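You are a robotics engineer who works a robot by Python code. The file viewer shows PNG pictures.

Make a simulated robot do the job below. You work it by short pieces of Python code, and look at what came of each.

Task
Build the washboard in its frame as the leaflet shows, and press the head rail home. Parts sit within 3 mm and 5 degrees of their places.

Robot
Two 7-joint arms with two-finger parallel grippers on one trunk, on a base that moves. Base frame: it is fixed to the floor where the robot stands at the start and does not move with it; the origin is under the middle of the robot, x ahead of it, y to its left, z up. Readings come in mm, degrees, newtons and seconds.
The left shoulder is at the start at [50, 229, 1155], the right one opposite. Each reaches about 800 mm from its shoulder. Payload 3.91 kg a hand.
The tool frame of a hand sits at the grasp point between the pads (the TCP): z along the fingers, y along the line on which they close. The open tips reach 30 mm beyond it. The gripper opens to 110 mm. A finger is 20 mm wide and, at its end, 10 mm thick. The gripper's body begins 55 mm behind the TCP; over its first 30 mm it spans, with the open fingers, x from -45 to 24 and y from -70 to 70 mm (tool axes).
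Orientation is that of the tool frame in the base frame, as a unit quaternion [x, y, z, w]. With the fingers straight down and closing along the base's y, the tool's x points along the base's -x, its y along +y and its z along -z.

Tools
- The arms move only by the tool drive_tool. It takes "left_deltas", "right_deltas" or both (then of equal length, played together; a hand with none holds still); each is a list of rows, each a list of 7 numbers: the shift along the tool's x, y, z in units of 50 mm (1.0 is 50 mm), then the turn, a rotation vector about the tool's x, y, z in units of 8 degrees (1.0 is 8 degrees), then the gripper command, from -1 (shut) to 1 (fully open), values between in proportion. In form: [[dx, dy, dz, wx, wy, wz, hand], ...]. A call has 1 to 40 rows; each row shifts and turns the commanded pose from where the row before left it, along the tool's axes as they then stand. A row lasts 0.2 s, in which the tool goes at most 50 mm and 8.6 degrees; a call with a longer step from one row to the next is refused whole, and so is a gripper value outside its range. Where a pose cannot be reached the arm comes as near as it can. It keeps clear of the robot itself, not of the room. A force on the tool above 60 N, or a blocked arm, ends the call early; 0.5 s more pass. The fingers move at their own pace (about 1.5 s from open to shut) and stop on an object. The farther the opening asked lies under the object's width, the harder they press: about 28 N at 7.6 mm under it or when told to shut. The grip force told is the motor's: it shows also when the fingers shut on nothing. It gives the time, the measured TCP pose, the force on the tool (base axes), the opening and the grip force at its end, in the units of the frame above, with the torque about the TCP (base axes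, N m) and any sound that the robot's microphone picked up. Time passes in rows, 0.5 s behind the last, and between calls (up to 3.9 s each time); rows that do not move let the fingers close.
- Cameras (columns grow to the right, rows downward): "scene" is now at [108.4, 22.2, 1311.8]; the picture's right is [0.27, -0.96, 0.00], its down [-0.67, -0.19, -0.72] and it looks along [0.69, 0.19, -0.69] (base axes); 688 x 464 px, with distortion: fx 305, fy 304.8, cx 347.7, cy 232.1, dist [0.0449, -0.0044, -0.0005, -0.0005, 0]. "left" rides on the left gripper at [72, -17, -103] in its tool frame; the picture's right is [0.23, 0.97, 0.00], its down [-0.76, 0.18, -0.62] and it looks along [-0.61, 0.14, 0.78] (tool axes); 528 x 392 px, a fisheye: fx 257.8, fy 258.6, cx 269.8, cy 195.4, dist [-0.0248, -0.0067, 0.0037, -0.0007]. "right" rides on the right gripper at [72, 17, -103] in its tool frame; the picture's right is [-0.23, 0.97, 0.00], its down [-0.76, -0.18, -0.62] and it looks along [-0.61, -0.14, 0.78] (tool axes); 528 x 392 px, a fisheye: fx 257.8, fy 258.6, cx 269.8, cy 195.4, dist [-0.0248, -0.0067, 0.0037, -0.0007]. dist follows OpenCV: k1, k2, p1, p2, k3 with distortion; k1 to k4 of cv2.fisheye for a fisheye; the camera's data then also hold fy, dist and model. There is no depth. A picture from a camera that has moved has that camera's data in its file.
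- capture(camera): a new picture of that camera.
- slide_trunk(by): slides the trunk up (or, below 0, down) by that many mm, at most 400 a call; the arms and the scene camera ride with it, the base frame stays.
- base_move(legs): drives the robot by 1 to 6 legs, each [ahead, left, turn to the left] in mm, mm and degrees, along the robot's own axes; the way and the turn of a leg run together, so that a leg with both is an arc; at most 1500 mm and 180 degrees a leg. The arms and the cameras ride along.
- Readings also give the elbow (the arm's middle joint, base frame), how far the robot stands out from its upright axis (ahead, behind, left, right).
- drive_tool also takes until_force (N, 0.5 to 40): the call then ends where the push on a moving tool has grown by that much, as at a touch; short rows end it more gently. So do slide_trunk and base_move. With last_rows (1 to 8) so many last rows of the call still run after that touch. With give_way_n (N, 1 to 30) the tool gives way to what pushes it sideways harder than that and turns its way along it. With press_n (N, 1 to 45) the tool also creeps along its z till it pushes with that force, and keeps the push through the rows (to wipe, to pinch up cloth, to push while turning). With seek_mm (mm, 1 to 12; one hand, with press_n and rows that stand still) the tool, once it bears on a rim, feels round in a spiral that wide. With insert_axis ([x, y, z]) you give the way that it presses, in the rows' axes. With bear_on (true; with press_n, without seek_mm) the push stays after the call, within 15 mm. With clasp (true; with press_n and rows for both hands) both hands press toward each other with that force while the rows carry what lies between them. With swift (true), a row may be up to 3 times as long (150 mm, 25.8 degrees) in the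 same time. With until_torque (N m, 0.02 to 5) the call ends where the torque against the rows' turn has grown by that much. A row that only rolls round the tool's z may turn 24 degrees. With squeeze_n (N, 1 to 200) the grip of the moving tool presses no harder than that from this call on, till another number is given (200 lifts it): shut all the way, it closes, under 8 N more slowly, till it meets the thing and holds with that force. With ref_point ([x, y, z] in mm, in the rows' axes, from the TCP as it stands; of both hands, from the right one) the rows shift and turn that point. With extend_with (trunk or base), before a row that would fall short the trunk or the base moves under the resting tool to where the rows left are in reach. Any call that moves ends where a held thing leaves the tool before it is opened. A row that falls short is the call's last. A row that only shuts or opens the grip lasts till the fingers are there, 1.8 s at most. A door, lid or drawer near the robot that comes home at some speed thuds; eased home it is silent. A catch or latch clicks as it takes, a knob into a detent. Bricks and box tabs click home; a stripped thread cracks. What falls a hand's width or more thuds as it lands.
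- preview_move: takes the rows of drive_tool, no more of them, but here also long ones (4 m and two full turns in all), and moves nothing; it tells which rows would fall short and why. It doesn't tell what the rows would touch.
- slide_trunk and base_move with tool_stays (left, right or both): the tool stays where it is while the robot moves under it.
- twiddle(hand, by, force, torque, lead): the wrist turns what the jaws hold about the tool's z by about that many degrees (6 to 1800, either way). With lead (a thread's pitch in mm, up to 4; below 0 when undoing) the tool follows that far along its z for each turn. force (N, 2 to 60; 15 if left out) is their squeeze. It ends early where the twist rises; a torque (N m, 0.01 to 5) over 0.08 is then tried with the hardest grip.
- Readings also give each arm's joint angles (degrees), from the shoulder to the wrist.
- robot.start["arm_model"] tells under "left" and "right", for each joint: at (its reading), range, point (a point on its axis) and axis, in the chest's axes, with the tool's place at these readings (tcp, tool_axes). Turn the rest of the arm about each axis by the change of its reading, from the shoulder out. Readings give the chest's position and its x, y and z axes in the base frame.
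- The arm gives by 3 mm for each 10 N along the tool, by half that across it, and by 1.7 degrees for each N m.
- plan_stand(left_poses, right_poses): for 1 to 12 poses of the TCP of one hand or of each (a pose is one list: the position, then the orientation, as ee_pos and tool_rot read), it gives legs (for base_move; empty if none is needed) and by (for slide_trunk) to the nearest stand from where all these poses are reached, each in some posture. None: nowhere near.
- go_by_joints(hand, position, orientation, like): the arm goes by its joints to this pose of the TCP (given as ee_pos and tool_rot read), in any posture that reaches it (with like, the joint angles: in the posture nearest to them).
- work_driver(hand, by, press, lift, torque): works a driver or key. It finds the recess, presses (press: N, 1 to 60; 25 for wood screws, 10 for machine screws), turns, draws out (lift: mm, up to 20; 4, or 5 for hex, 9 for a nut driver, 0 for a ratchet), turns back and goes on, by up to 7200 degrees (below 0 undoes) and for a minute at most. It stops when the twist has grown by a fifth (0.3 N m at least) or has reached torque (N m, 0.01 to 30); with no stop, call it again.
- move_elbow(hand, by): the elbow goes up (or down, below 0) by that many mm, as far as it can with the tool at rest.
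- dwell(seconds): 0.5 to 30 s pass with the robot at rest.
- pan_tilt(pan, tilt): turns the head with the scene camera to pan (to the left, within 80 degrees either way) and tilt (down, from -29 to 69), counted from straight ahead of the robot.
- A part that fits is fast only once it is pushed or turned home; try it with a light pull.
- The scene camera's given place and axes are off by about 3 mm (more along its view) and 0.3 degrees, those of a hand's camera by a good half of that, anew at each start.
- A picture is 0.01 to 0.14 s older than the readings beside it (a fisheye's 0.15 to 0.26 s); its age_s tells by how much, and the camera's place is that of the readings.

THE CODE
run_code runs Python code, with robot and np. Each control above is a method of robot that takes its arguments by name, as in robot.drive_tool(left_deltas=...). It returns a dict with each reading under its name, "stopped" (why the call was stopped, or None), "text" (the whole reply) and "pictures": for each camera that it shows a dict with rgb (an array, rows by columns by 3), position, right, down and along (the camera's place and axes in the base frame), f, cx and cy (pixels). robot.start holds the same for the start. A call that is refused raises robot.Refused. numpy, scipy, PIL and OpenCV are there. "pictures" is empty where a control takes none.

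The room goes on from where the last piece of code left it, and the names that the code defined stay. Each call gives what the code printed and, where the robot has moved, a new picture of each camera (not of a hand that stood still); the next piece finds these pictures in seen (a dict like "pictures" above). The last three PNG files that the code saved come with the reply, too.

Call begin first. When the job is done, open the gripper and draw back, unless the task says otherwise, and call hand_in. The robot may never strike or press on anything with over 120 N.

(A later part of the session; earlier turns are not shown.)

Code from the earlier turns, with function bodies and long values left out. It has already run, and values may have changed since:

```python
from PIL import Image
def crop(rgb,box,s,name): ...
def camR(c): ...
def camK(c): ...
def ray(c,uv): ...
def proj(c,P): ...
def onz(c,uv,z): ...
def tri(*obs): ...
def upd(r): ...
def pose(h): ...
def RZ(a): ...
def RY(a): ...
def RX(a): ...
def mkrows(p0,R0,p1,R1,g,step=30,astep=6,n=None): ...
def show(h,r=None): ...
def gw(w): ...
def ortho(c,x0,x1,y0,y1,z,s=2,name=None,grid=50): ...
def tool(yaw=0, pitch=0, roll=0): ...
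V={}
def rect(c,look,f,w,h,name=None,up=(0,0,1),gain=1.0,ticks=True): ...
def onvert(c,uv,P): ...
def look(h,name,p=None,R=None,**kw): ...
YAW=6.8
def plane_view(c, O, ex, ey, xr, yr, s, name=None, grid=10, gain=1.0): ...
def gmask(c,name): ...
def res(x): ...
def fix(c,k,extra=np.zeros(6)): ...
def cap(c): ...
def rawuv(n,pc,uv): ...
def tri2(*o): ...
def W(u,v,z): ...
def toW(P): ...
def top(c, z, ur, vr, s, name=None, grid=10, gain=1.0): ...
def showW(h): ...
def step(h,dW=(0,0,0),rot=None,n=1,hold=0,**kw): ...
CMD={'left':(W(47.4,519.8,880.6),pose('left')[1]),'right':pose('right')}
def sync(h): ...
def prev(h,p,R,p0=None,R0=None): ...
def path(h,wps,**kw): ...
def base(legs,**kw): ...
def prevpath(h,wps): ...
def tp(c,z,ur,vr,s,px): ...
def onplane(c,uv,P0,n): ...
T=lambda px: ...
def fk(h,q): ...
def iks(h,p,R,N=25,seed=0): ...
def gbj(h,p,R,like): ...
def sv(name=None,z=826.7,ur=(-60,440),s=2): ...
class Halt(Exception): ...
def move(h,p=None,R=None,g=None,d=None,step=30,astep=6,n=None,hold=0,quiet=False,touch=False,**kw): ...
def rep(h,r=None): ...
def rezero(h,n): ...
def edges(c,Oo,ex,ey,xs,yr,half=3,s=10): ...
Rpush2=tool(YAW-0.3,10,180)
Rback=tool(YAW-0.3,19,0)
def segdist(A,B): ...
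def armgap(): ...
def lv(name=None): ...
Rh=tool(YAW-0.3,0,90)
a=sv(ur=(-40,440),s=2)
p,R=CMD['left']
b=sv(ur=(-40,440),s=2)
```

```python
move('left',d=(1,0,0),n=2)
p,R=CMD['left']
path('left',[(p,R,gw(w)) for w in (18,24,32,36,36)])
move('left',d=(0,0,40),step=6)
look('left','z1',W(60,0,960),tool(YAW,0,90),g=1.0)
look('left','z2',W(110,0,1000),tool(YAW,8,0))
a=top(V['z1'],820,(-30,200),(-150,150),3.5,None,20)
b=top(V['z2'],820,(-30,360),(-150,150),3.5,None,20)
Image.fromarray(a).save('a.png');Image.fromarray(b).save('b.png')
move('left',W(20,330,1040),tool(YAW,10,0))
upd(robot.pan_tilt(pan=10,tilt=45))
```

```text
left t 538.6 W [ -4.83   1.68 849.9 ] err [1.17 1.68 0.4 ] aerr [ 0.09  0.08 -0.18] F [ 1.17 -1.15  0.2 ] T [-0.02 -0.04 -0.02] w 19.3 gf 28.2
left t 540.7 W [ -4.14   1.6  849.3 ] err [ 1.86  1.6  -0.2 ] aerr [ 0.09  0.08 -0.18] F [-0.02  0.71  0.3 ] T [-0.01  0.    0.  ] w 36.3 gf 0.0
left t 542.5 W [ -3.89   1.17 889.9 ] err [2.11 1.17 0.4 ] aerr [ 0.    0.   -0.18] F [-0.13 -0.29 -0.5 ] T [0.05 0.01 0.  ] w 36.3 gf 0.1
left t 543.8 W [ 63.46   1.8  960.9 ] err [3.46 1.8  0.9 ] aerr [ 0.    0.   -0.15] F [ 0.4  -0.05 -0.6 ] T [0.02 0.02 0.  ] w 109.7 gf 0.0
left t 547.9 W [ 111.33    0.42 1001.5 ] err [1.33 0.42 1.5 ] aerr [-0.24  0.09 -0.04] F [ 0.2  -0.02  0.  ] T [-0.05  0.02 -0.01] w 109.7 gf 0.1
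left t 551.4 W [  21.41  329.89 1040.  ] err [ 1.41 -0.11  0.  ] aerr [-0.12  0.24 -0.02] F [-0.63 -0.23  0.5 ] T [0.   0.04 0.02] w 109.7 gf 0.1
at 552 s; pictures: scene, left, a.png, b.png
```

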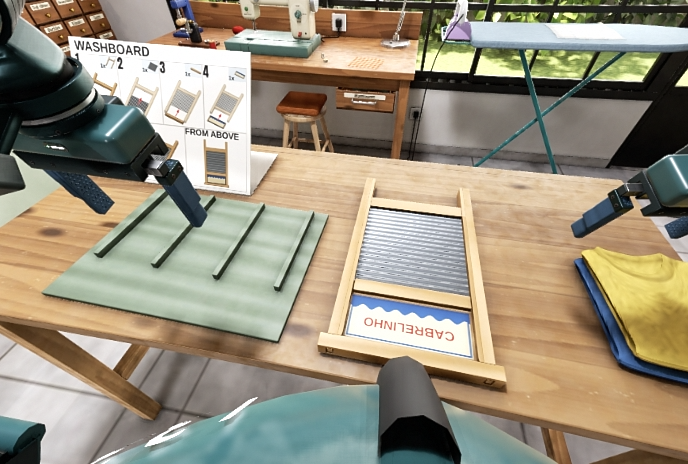

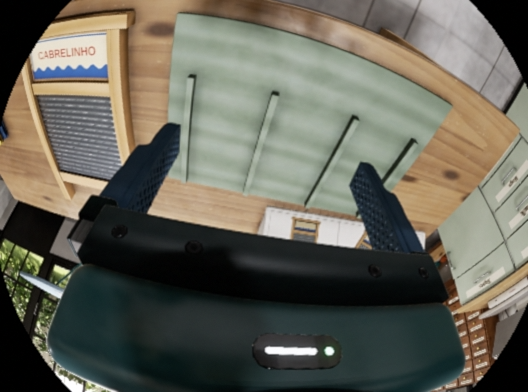

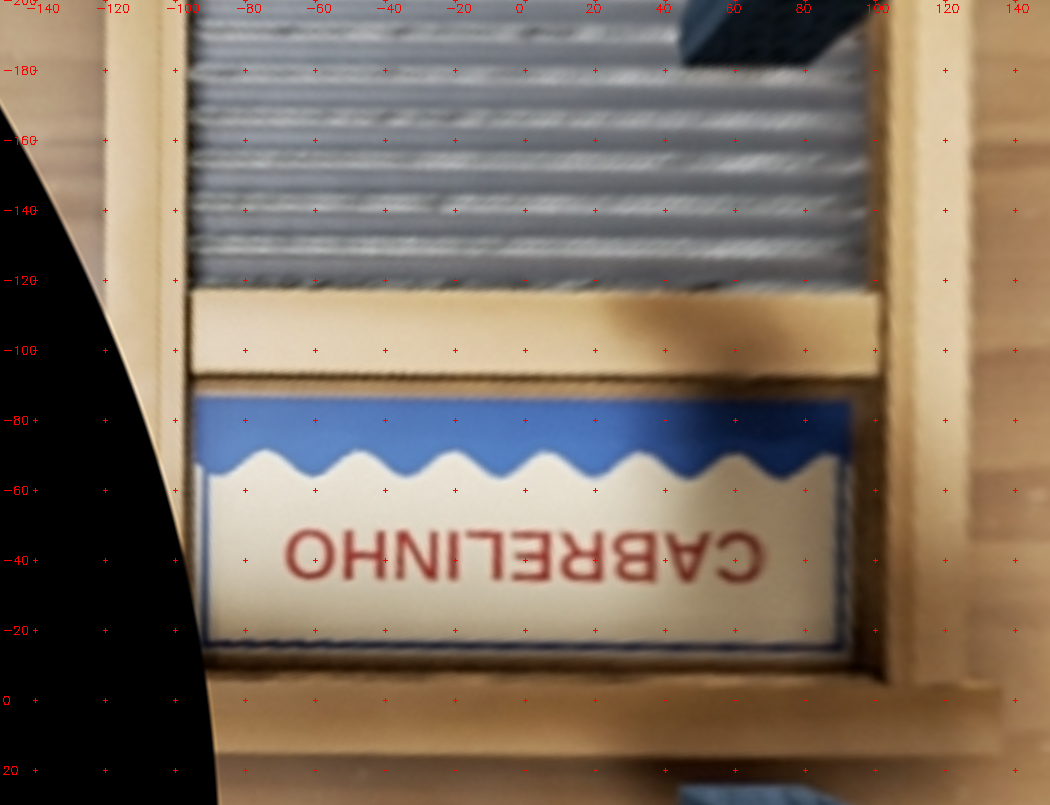

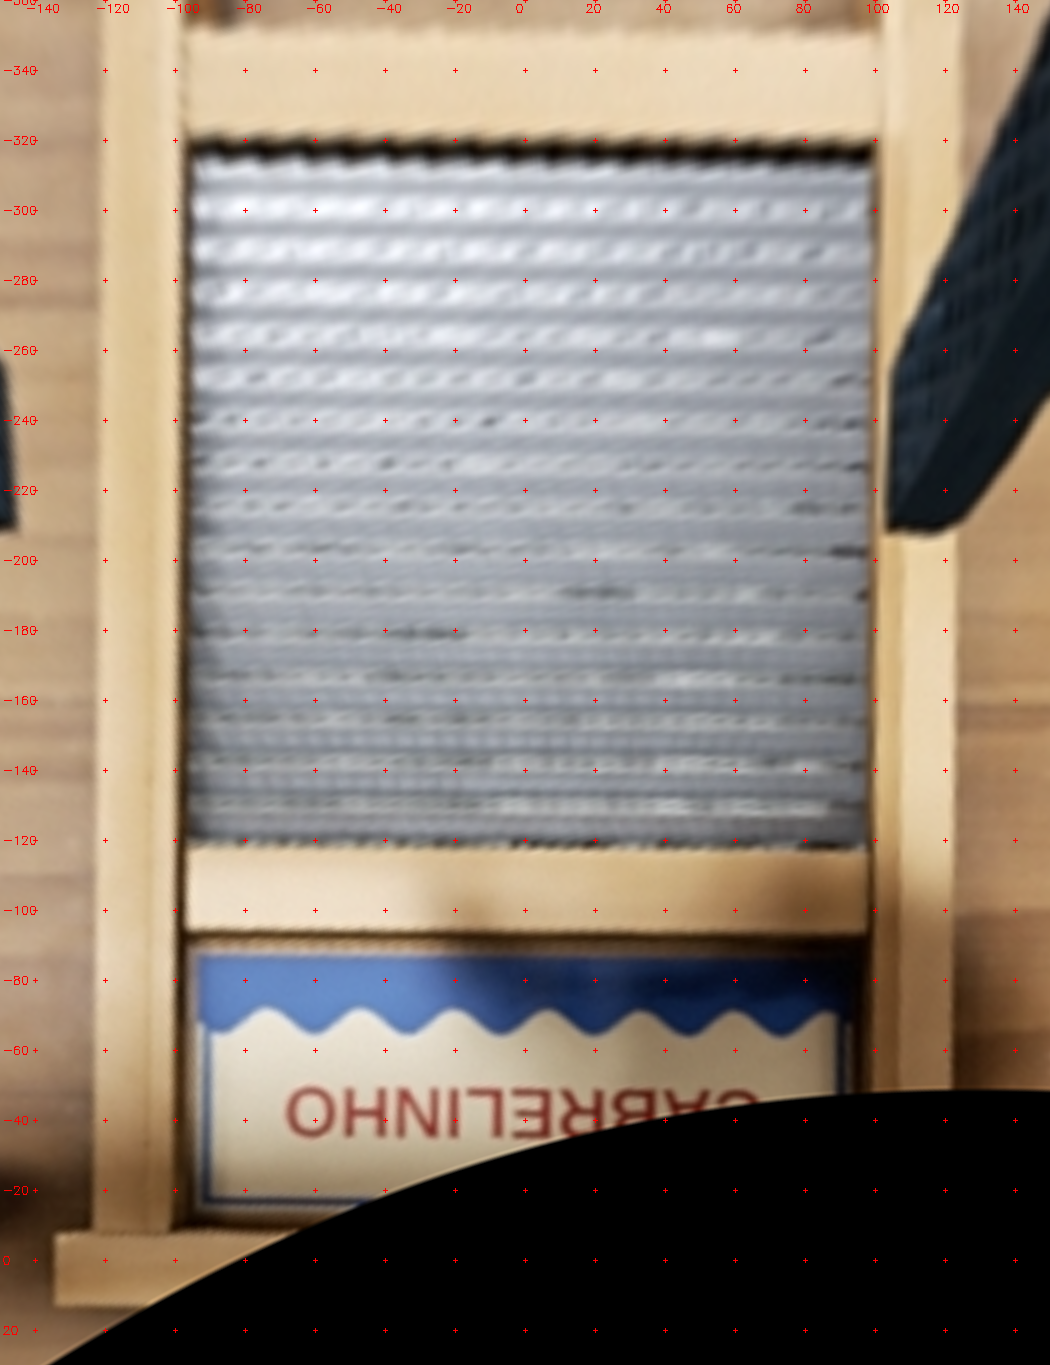

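Request:
hand_in()

```text
Handed in.
```

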